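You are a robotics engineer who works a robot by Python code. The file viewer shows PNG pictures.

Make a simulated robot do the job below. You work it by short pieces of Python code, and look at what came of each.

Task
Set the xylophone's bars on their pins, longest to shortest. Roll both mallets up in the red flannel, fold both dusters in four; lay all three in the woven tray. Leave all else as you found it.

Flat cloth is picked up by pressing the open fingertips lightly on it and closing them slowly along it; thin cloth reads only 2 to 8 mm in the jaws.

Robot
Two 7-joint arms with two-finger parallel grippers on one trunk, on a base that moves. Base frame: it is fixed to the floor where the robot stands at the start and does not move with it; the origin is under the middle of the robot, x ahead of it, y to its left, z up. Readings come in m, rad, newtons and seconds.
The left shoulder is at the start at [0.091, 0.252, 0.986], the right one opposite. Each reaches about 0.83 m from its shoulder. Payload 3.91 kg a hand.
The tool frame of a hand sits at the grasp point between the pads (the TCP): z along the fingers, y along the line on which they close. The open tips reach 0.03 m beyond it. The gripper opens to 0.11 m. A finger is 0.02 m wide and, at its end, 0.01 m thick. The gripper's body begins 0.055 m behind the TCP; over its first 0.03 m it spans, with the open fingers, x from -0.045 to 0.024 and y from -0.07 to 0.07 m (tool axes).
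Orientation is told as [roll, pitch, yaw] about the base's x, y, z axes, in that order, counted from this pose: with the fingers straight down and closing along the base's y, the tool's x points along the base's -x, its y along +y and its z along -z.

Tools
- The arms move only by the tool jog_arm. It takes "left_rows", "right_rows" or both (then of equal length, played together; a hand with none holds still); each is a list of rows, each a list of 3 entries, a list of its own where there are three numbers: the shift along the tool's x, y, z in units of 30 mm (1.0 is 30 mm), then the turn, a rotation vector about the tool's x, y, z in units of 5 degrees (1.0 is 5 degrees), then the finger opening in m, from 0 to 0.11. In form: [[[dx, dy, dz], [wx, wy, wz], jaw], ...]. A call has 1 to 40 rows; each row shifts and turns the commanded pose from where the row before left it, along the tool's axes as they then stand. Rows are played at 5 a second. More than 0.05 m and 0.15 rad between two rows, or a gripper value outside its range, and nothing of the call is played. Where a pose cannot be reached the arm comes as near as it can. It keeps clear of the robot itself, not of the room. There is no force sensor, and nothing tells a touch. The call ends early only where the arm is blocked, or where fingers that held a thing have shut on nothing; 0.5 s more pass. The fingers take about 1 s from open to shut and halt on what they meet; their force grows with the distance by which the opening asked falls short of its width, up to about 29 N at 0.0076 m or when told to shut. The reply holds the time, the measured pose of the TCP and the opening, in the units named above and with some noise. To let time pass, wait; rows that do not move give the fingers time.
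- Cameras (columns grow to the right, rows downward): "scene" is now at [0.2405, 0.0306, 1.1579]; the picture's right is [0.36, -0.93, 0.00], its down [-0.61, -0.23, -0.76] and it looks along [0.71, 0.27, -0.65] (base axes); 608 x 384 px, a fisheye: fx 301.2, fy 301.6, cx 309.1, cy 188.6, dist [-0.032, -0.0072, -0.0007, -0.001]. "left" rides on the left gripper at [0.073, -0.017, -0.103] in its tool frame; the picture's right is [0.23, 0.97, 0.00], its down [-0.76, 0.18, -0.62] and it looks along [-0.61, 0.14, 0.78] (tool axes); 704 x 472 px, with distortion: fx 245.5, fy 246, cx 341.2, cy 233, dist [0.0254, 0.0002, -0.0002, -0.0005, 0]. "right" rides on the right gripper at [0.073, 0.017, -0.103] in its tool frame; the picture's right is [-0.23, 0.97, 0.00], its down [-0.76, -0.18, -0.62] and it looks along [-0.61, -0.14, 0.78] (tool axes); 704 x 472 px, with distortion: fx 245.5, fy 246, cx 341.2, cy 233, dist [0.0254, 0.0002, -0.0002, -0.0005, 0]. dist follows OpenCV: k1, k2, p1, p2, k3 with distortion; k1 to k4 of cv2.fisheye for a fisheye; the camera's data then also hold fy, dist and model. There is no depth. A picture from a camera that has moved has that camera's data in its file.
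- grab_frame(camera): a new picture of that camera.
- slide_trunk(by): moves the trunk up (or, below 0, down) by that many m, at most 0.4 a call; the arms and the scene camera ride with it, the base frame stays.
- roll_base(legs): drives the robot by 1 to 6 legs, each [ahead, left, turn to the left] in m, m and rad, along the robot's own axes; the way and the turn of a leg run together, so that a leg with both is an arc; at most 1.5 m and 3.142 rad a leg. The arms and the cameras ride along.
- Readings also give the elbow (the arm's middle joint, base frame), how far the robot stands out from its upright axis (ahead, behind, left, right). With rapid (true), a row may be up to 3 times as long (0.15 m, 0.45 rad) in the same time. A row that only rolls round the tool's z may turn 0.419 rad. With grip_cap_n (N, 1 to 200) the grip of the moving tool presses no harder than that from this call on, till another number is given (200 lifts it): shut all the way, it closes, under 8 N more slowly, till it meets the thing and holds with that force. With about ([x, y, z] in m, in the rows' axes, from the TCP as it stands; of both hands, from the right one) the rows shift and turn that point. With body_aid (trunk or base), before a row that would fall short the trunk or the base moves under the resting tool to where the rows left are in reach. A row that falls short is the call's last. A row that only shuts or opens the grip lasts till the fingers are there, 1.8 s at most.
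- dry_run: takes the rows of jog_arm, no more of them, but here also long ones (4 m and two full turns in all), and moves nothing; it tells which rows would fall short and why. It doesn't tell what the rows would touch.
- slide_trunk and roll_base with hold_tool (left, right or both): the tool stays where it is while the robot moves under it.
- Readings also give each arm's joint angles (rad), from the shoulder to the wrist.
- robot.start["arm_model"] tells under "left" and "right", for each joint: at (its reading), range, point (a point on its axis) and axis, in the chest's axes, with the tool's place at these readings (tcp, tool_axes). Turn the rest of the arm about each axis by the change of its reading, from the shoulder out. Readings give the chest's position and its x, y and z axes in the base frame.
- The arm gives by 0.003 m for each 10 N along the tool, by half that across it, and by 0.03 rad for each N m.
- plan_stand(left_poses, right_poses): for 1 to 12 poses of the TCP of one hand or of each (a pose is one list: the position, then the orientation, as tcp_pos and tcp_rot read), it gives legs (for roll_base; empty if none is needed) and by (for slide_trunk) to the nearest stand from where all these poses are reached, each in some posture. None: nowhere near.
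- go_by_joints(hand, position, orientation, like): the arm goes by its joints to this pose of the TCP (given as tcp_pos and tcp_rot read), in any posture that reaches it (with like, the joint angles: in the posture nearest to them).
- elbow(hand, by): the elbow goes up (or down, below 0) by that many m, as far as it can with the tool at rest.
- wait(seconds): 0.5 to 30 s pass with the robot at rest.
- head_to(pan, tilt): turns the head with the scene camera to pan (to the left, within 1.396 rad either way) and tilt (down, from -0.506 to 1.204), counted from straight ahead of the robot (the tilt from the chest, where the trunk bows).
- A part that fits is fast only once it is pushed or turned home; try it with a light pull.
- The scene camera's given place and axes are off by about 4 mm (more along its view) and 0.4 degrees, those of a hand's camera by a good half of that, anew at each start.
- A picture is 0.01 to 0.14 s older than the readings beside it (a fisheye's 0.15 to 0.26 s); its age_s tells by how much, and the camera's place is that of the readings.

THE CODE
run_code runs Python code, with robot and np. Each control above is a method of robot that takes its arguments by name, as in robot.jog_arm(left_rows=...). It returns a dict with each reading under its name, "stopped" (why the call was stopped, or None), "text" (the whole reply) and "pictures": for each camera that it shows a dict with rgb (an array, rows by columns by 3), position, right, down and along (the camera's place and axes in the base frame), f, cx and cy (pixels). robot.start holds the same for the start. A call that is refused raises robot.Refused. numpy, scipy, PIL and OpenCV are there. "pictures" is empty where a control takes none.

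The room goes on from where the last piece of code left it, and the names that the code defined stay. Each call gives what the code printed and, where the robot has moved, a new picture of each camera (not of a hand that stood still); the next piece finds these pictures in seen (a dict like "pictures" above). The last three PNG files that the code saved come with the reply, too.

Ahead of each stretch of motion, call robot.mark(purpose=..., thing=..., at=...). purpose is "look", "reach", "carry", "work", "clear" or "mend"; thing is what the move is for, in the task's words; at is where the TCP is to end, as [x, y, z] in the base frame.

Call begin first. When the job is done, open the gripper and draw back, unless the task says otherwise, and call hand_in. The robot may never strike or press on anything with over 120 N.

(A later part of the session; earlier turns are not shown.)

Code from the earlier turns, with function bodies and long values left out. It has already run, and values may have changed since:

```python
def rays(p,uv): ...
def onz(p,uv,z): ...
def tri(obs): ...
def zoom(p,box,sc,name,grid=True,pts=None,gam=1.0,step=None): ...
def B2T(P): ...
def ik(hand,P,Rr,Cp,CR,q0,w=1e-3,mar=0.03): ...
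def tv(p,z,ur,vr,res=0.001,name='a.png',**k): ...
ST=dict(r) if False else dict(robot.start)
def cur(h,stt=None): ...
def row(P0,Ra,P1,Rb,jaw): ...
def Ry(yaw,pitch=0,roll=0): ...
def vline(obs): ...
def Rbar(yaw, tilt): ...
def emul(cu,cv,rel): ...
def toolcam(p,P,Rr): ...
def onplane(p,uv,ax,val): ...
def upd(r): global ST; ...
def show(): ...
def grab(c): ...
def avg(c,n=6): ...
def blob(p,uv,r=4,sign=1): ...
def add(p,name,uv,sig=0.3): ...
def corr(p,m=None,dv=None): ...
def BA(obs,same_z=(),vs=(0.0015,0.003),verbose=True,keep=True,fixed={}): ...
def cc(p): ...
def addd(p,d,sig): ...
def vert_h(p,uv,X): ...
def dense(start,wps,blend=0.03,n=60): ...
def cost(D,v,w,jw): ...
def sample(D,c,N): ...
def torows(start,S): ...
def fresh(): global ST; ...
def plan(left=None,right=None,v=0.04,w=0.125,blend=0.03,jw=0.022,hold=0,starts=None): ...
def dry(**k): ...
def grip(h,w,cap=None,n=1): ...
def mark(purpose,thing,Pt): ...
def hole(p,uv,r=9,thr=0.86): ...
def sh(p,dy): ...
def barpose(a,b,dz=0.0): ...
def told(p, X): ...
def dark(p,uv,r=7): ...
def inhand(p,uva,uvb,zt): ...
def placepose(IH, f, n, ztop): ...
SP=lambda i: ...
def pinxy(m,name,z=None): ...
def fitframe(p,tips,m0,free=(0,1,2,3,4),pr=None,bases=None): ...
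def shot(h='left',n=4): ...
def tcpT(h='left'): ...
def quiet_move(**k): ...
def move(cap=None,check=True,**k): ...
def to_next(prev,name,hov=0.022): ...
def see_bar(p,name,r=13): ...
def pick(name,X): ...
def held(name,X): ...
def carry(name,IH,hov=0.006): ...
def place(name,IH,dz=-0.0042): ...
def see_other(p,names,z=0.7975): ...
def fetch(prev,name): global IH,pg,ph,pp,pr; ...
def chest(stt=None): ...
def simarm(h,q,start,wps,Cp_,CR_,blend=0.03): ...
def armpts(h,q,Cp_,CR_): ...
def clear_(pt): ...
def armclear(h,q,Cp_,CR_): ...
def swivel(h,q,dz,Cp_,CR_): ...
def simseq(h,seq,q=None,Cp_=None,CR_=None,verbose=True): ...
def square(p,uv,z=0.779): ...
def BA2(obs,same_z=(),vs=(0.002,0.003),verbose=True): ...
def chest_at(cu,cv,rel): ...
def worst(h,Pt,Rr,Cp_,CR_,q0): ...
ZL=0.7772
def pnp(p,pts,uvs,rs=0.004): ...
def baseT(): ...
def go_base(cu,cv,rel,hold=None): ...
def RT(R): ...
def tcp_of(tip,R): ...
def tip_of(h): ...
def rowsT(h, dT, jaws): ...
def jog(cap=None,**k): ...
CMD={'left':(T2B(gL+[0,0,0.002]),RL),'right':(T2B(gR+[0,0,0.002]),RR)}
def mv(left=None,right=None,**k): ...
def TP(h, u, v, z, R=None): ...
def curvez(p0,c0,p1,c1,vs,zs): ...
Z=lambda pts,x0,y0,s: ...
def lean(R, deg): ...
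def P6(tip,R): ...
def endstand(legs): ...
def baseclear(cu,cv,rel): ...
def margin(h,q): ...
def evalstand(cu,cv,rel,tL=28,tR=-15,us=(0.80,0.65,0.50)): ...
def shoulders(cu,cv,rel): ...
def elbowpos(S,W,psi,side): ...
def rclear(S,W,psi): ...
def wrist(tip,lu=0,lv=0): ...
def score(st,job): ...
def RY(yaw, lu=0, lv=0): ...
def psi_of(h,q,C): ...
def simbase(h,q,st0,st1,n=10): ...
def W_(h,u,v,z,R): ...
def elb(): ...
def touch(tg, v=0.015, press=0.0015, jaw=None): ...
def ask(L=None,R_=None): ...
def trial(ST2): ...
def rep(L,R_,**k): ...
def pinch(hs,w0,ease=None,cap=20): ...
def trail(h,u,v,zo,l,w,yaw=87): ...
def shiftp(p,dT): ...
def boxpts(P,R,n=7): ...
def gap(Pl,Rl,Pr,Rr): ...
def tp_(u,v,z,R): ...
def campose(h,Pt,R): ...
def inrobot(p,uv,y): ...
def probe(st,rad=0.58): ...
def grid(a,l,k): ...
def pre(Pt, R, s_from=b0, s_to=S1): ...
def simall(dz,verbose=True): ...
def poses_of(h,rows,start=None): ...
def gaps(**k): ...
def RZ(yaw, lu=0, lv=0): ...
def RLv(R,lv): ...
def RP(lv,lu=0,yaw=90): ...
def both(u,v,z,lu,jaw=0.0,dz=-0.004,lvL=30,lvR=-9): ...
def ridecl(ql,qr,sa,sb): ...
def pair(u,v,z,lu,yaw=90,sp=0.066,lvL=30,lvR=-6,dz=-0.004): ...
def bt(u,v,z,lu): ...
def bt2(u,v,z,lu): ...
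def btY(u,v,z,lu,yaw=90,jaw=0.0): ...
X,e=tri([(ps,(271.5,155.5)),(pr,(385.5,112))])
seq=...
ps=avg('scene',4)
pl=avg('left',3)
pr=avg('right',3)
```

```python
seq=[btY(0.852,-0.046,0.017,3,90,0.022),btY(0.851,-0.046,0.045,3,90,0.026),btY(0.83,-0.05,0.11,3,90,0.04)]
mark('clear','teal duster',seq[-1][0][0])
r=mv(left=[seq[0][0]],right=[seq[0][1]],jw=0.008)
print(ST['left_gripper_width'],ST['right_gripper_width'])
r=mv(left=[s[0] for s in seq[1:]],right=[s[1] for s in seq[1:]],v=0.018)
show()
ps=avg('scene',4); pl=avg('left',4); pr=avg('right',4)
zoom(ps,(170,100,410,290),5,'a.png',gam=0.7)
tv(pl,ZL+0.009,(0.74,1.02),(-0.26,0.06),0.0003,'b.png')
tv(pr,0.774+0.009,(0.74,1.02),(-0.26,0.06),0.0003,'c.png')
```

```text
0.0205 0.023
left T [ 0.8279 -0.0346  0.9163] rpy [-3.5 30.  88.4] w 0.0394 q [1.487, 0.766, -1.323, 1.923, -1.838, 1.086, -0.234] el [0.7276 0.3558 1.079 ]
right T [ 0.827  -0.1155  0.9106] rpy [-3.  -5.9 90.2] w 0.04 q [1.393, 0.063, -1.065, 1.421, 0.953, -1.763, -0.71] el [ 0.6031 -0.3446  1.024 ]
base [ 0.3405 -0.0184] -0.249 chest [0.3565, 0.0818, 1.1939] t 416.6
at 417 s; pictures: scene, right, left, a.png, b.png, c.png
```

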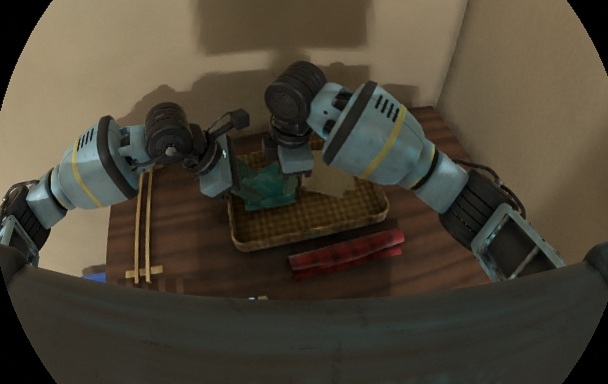

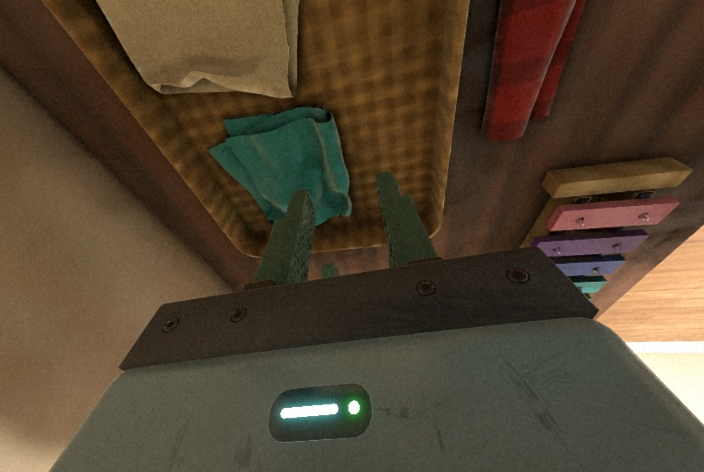

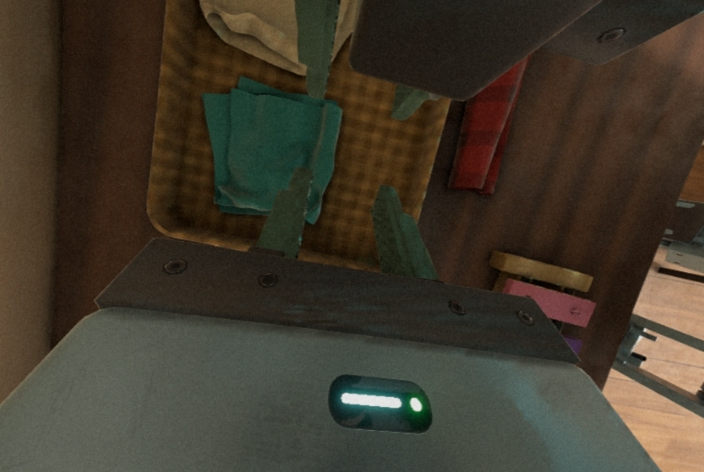

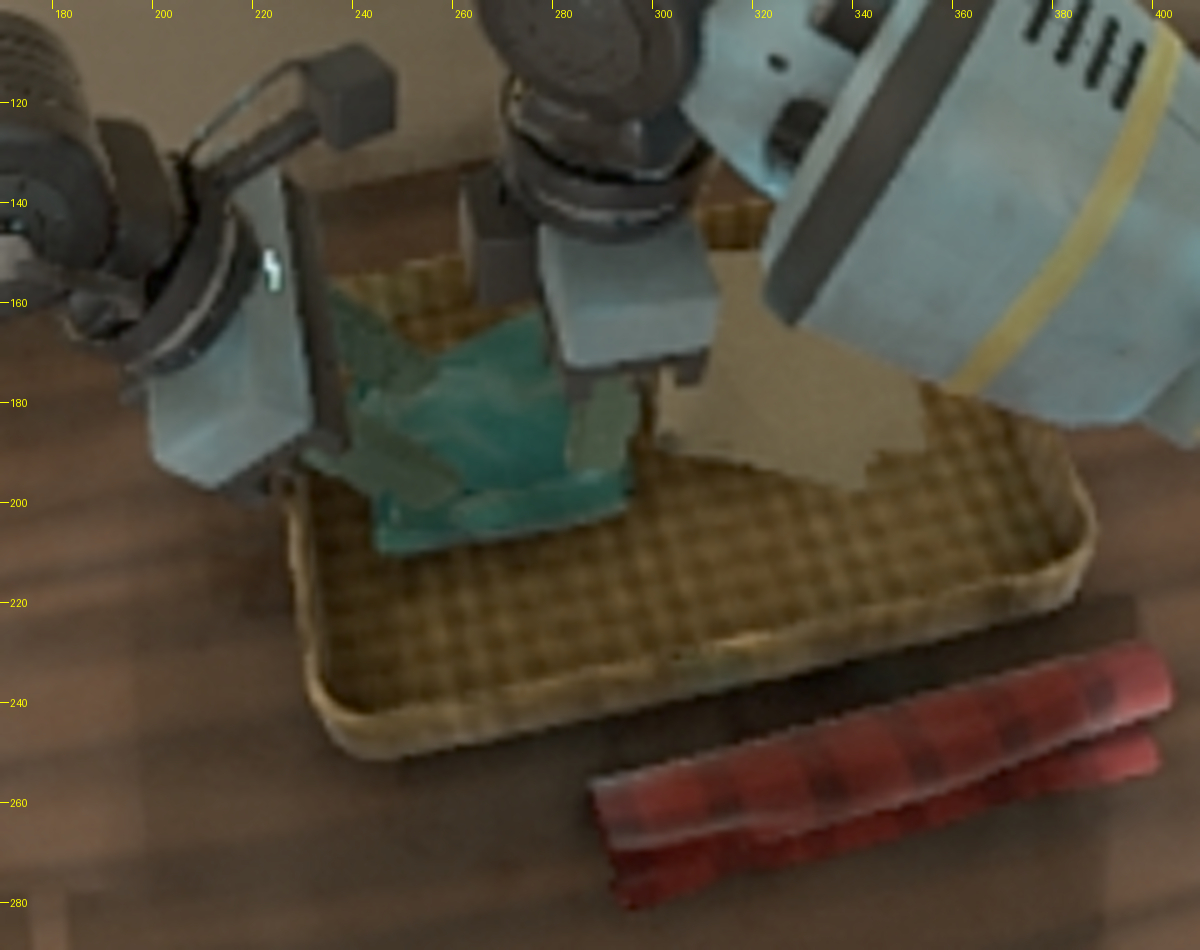

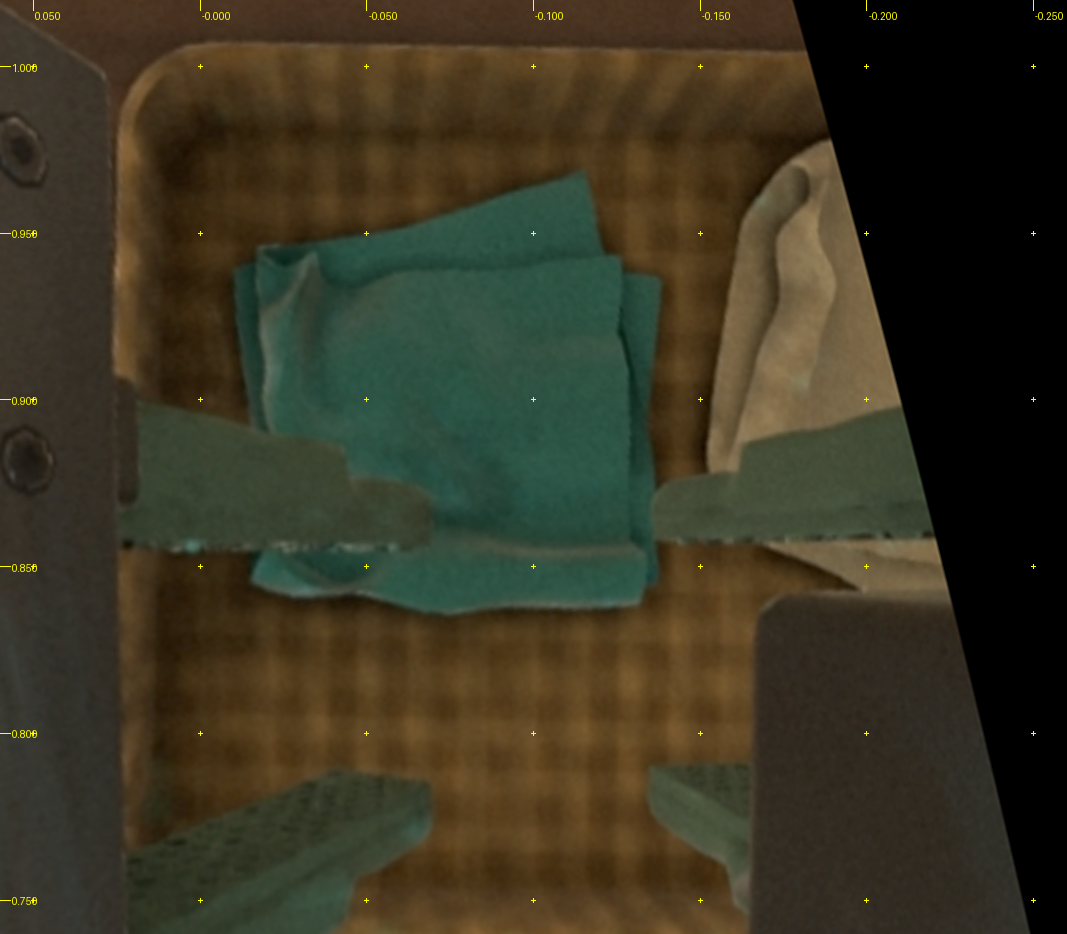

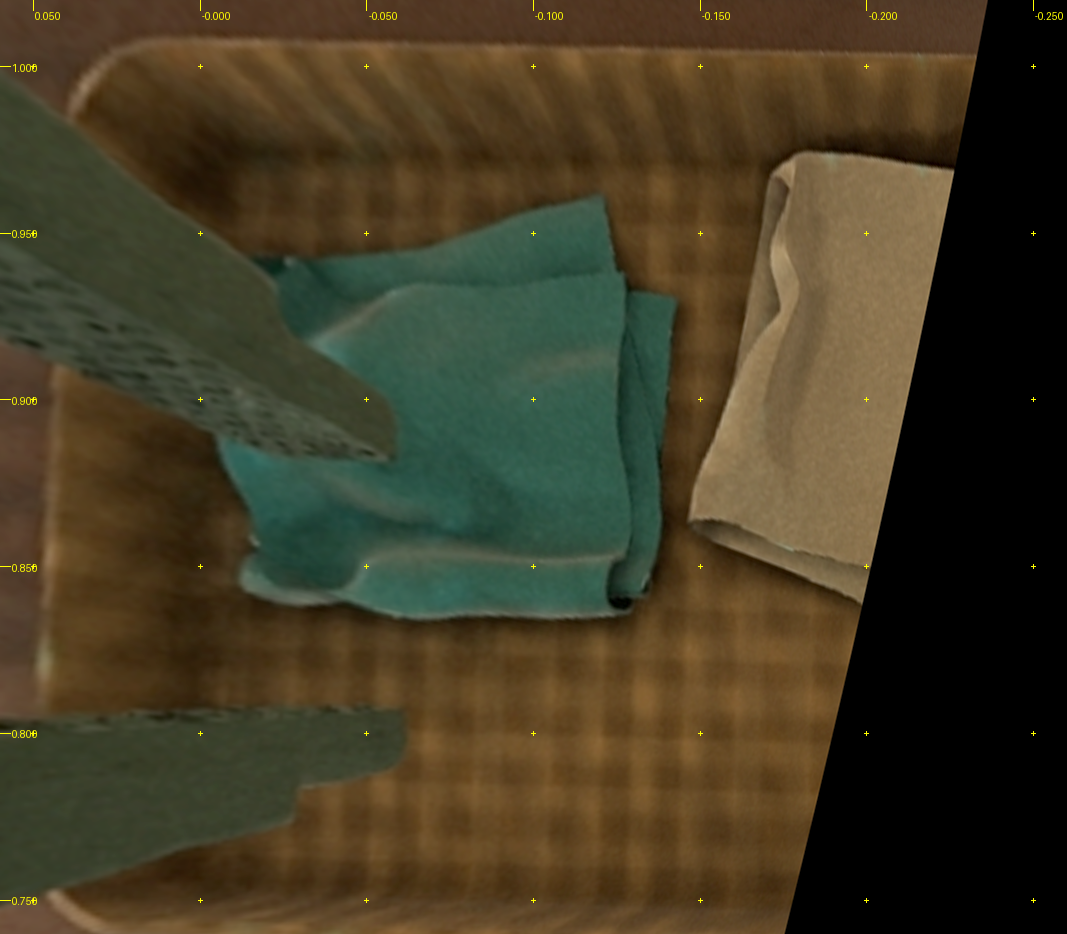

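```python
pl=avg('left',8); pr=avg('right',8); ps=avg('scene',8)
zoom(pr,(200,90,370,240),7,'a.png',gam=0.6)
zoom(pl,(190,60,360,235),6,'b.png',gam=0.6)
zoom(ps,(230,150,310,220),14,'c.png',gam=0.6)
```

```text
at 417 s; pictures: a.png, b.png, c.png
```

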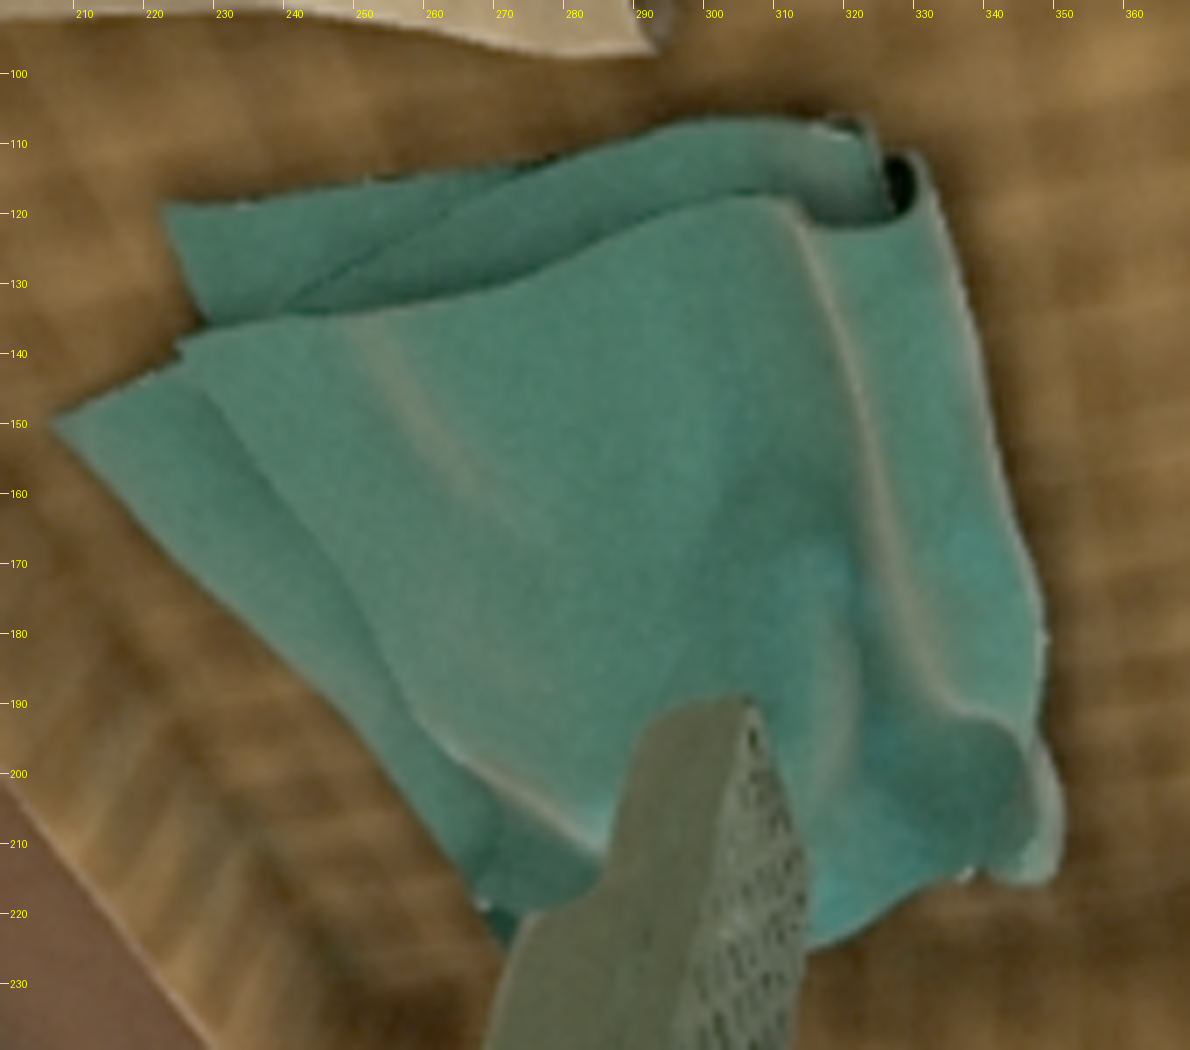

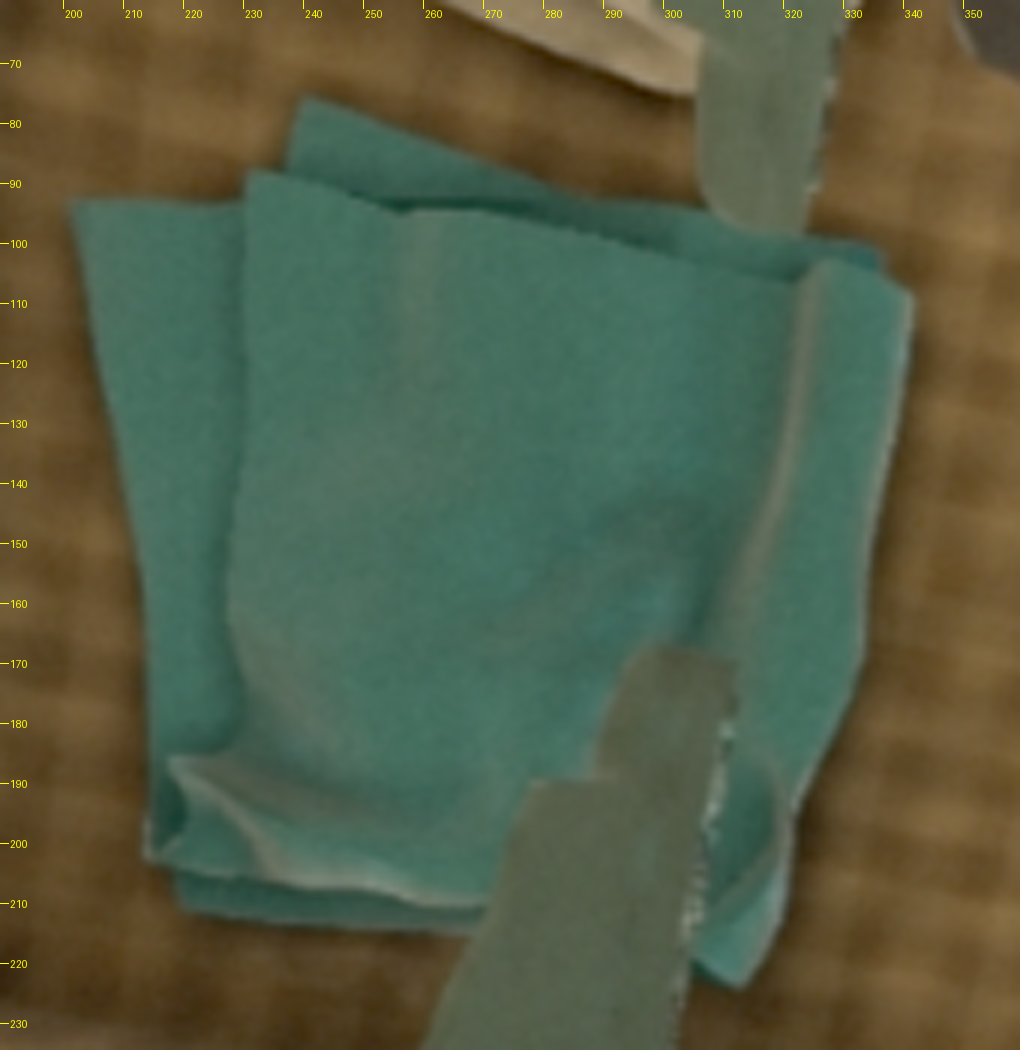

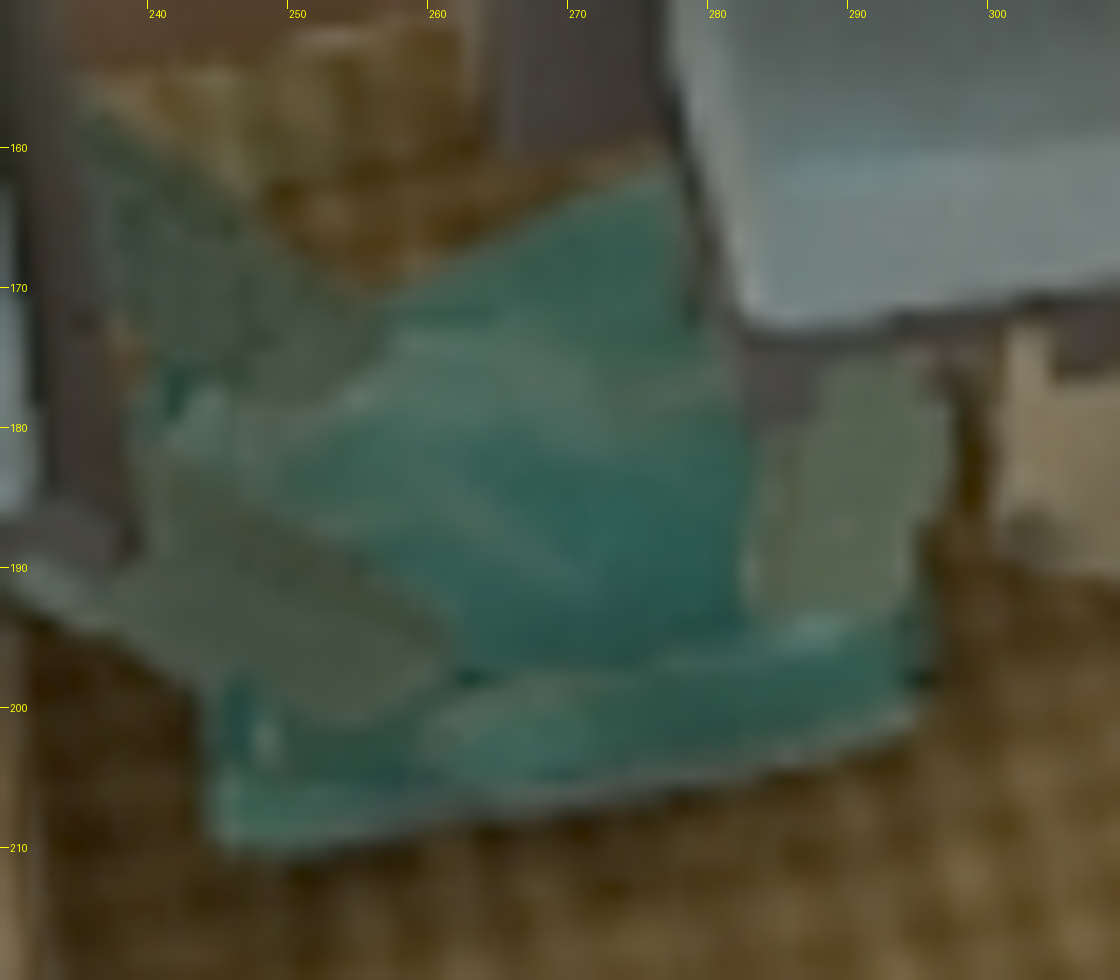

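```python
RLr=RP(15); RRr=RP(-9)
Lw=[(TP('left',0.76,-0.075,0.10,RP(24,1)),RP(24,1),0.046),(TP('left',0.70,-0.114,0.06,RLr),RLr,0.054)]
Rw=[(TP('right',0.755,-0.21,0.10,RP(-8,1)),RP(-8,1),0.046),(TP('right',0.692,-0.289,0.06,RRr),RRr,0.054)]
gaps(left=Lw,right=Rw,v=0.03); dry(left=Lw,right=Rw,v=0.03)
ql=simseq('left',[x[:2] for x in Lw]+[(TP('left',0.70,-0.114,0.003,RLr),RLr),(TP('left',0.73,-0.07,0.07,RLr),RLr),(TP('left',0.795,-0.064,0.012,RLr),RLr)])
qr=simseq('right',[x[:2] for x in Rw]+[(TP('right',0.692,-0.289,0.003,RRr),RRr),(TP('right',0.722,-0.245,0.07,RRr),RRr),(TP('right',0.787,-0.239,0.012,RRr),RRr)])
```

```text
gaps [0.009, 0.017, 0.03, 0.043, 0.054, 0.063, 0.07, 0.077, 0.082, 0.084]
10 rows: every row is in reach
l [ 0.76  -0.063  0.907] q [ 1.5   0.66 -1.39  2.06 -1.96  1.22  0.04] el [0.74 0.32 1.07] clear 0.216 err 0.000
l [ 0.7   -0.106  0.869] q [ 1.48  0.43 -1.5   2.01 -2.07  1.38  0.25] el [0.75 0.25 1.05] clear 0.278 err 0.000
l [ 0.7   -0.106  0.812] q [ 1.39  0.42 -1.57  1.92 -2.17  1.28  0.2 ] el [0.73 0.25 1.02] clear 0.280 err 0.000
l [ 0.73  -0.062  0.879] q [ 1.5   0.57 -1.48  2.06 -2.    1.35  0.14] el [0.75 0.3  1.06] clear 0.282 err 0.000
l [ 0.795 -0.056  0.821] q [ 1.45  0.56 -1.5   1.78 -1.99  1.21 -0.1 ] el [0.74 0.29 1.05] clear 0.240 err 0.000
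r [ 0.754 -0.214  0.904] q [ 1.25  0.4  -0.97  1.81  1.06 -1.82 -0.7 ] el [ 0.54 -0.44  1.  ] clear 0.142 err 0.000
r [ 0.692 -0.294  0.863] q [ 1.07  0.69 -0.91  1.99  1.1  -1.72 -0.8 ] el [ 0.45 -0.51  0.99] clear 0.075 err 0.000
r [ 0.692 -0.294  0.806] q [ 1.    0.67 -0.96  1.9   1.01 -1.6  -0.87] el [ 0.44 -0.5   0.97] clear 0.073 err 0.000
r [ 0.722 -0.25   0.873] q [ 1.14  0.53 -0.95  1.9   1.07 -1.77 -0.75] el [ 0.5  -0.47  0.98] clear 0.073 err 0.000
r [ 0.787 -0.244  0.815] q [ 1.18  0.39 -1.01  1.54  0.99 -1.62 -0.93] el [ 0.53 -0.44  0.98] clear 0.110 err 0.000
at 417 s; pictures: scene
```

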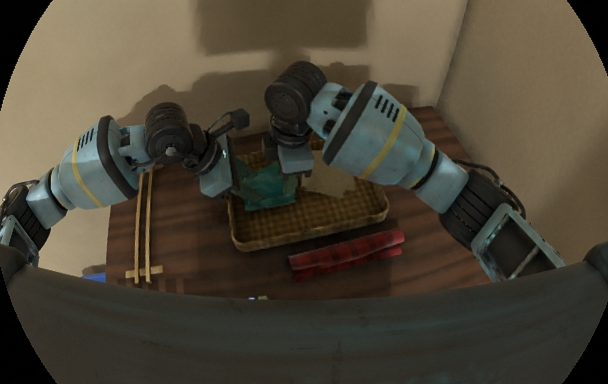

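```python
Lw[-1]=(Lw[-1][0],Lw[-1][1],0.048); Rw[-1]=(Rw[-1][0],Rw[-1][1],0.048)
mark('reach','red flannel roll',Lw[-1][0])
r=mv(left=Lw,right=Rw,v=0.03)
show(); elb(); print(tip_of('left'),tip_of('right'))
ps=avg('scene',4); pl=avg('left',6); pr=avg('right',6)
tv(pl,ZL+0.014,(0.62,0.80),(-0.36,-0.02),0.0003,'a.png')
tv(pr,0.774+0.014,(0.62,0.80),(-0.38,-0.04),0.0003,'b.png')
tv(ps,ZL+0.009,(0.62,1.04),(-0.38,0.06),0.0004,'c.png')
```

```text
left T [ 0.6998 -0.106   0.8698] rpy [ 0.  14.9 89.9] w 0.0483 q [1.484, 0.428, -1.511, 2.014, -2.068, 1.374, 0.248] el [0.7477 0.2481 1.049 ]
right T [ 0.6918 -0.294   0.8638] rpy [-0.1 -8.8 89.9] w 0.0461 q [1.131, 0.721, -0.991, 1.991, 1.134, -1.662, -0.771] el [ 0.4577 -0.5195  1.0048]
base [ 0.3405 -0.0184] -0.249 chest [0.3563, 0.0817, 1.1944] t 419.0
psi 63 clear 0.066
[ 0.6998 -0.1136  0.841 ] [ 0.6919 -0.2894  0.8344]
at 419 s; pictures: scene, right, left, a.png, b.png, c.png
```

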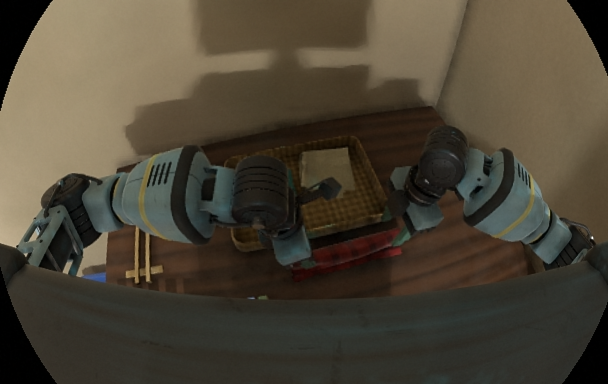

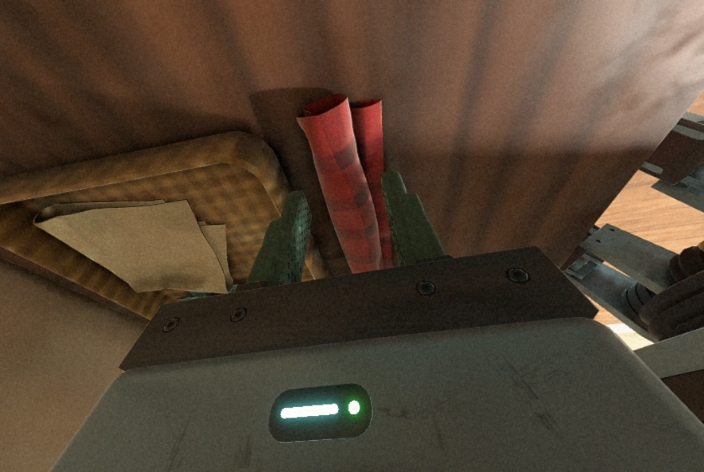

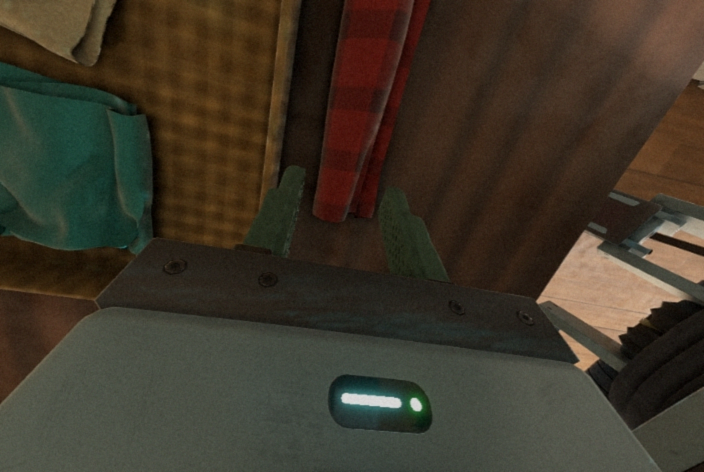

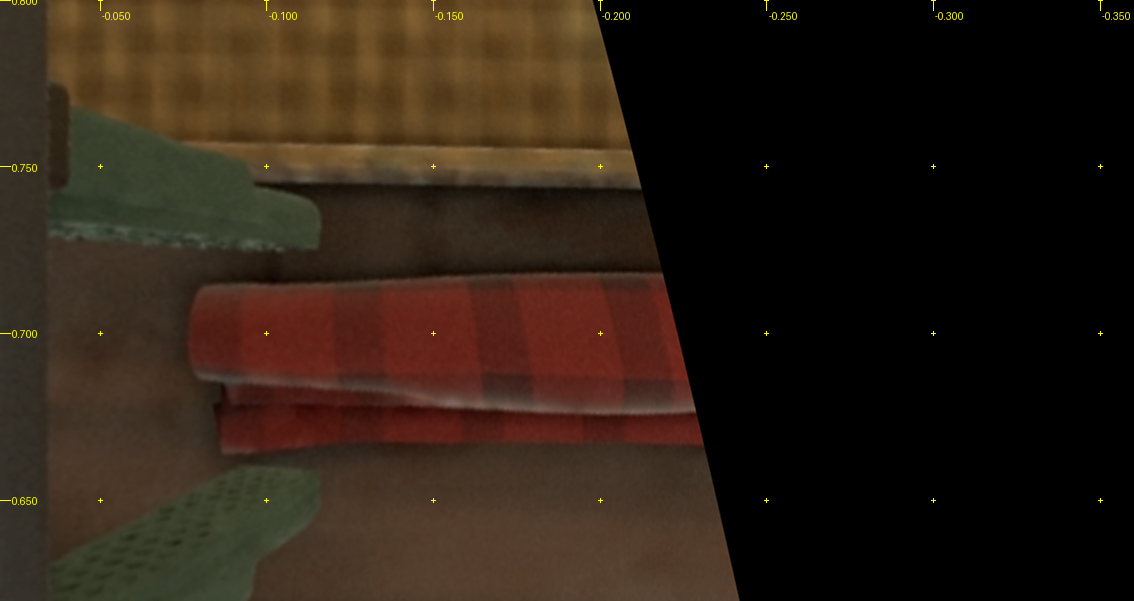

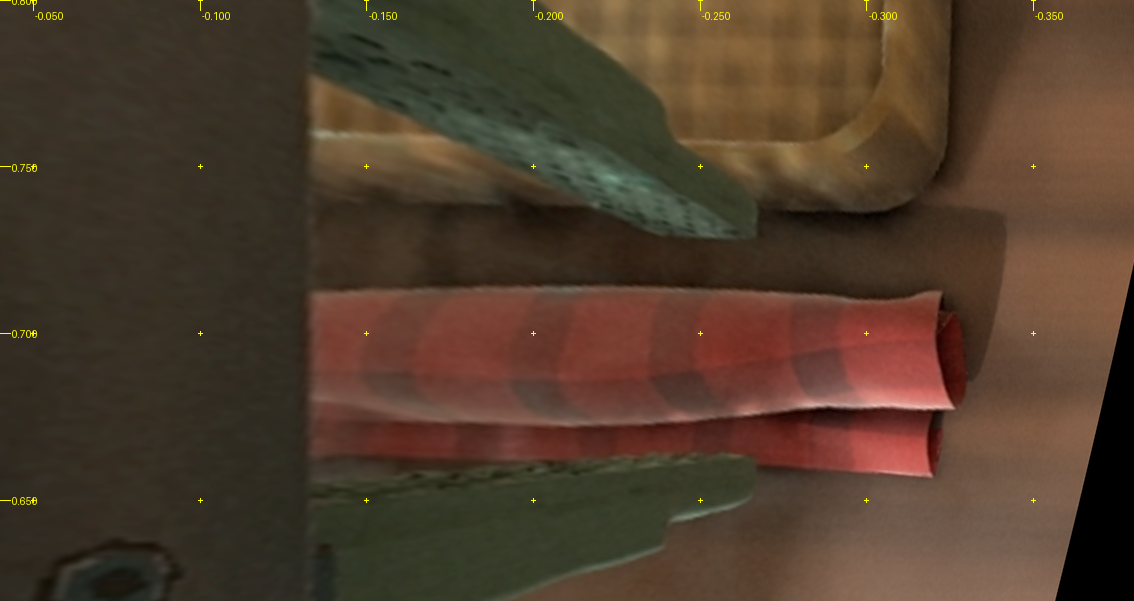

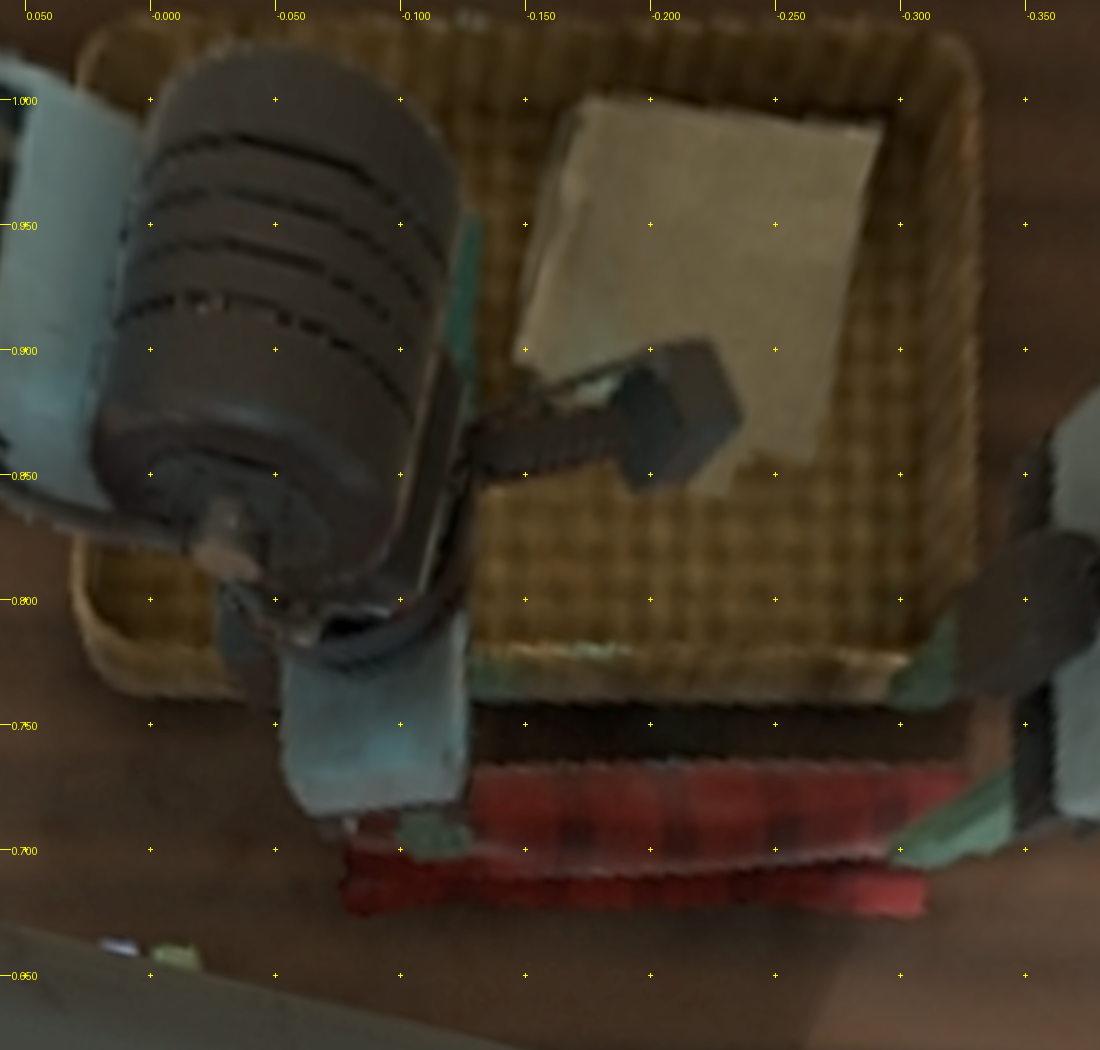

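```python
zoom(pr,(280,80,410,190),9,'a.png',gam=0.65)
zoom(pl,(290,130,410,240),9,'b.png',gam=0.55)
zoom(ps,(280,215,420,290),9,'c.png',gam=0.6)
```

```text
at 419 s; pictures: a.png, b.png, c.png
```

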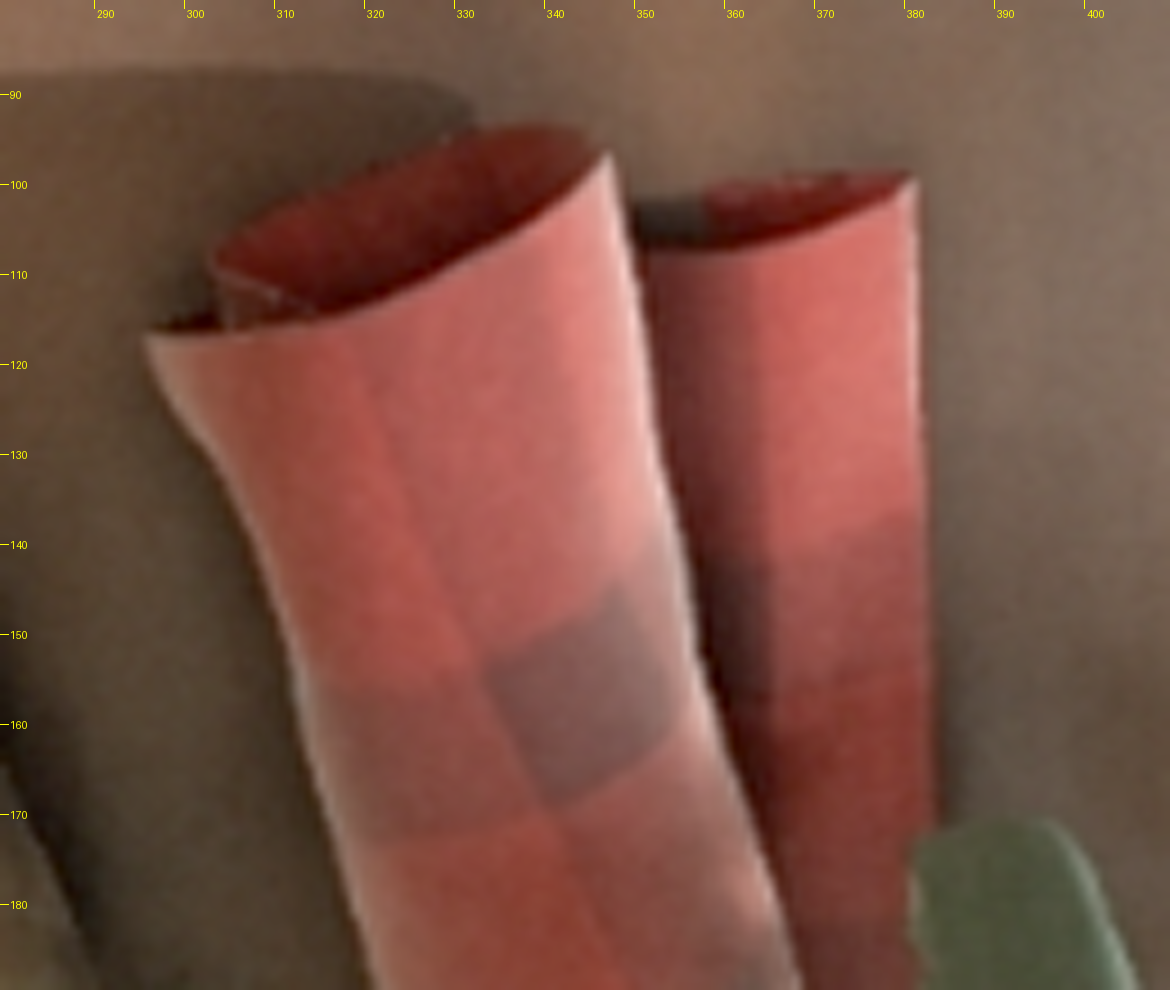

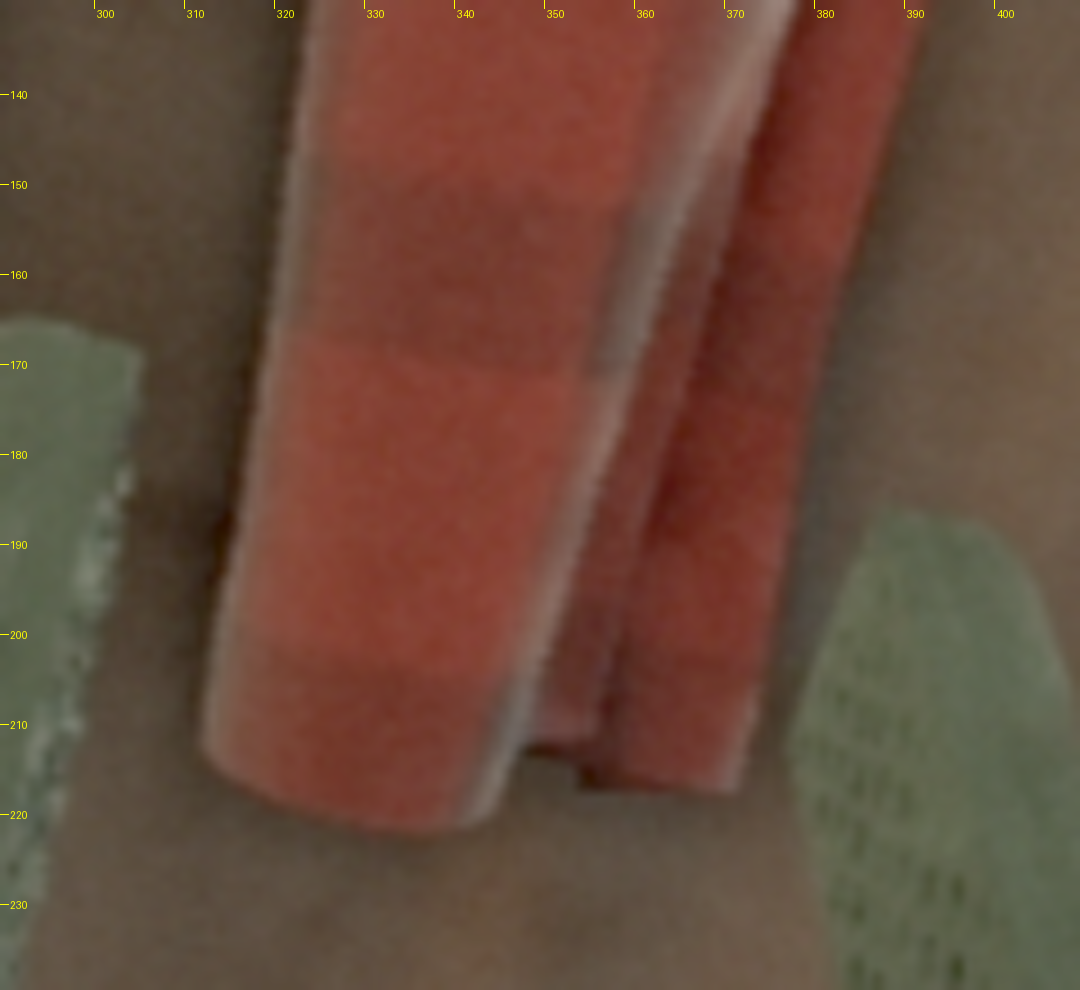

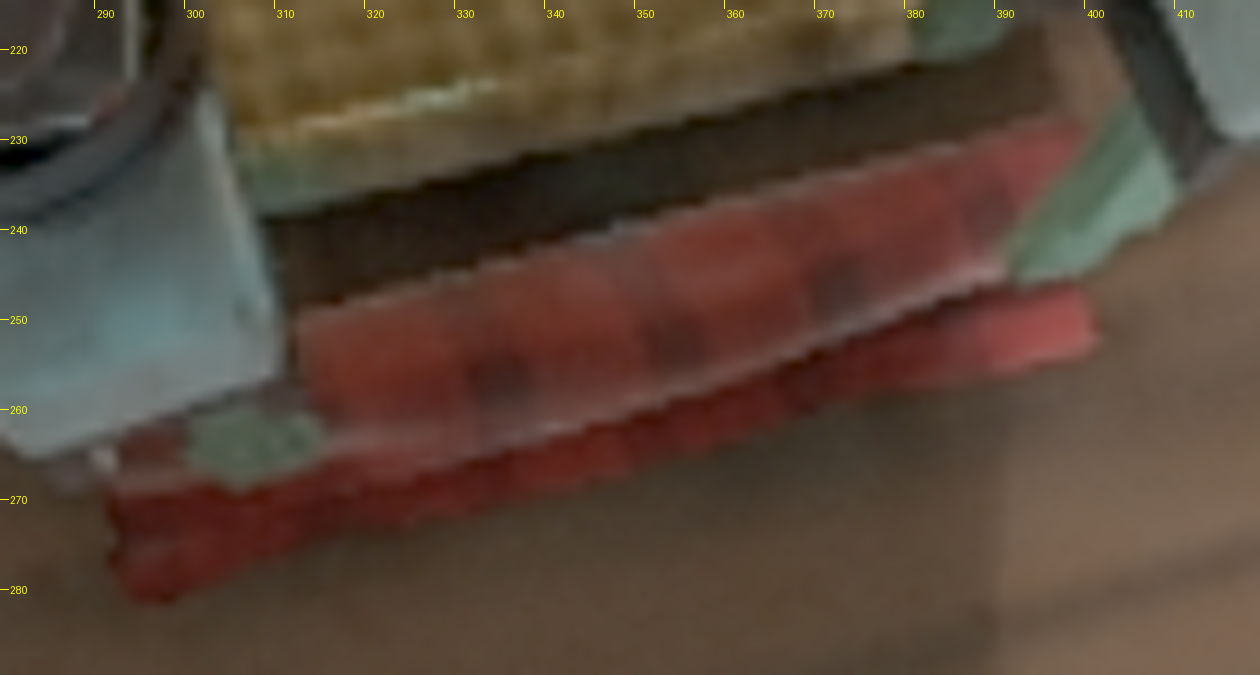

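```python
Lw=[(TP('left',0.692,-0.114,0.035,RLr),RLr,0.06),(TP('left',0.692,-0.114,0.002,RLr),RLr,0.06)]
Rw=[(TP('right',0.6855,-0.289,0.035,RRr),RRr,0.06),(TP('right',0.6855,-0.289,0.002,RRr),RRr,0.06)]
mark('reach','red flannel roll',Lw[-1][0])
r=mv(left=Lw,right=Rw,v=0.015,cap=7)
print({h:round((cur(h)[0][2]-CMD[h][0][2])*1000,1) for h in('left','right')},ST['left_gripper_width'],ST['right_gripper_width'])
pl=avg('left',4); pr=avg('right',4)
zoom(pr,(220,60,470,290),4.5,'a.png',gam=0.65)
zoom(pl,(220,60,470,290),4.5,'b.png',gam=0.55)
```

```text
{'left': np.float64(0.5), 'right': np.float64(0.7)} 0.0592 0.0589
at 420 s; pictures: scene, right, left, a.png, b.png
```

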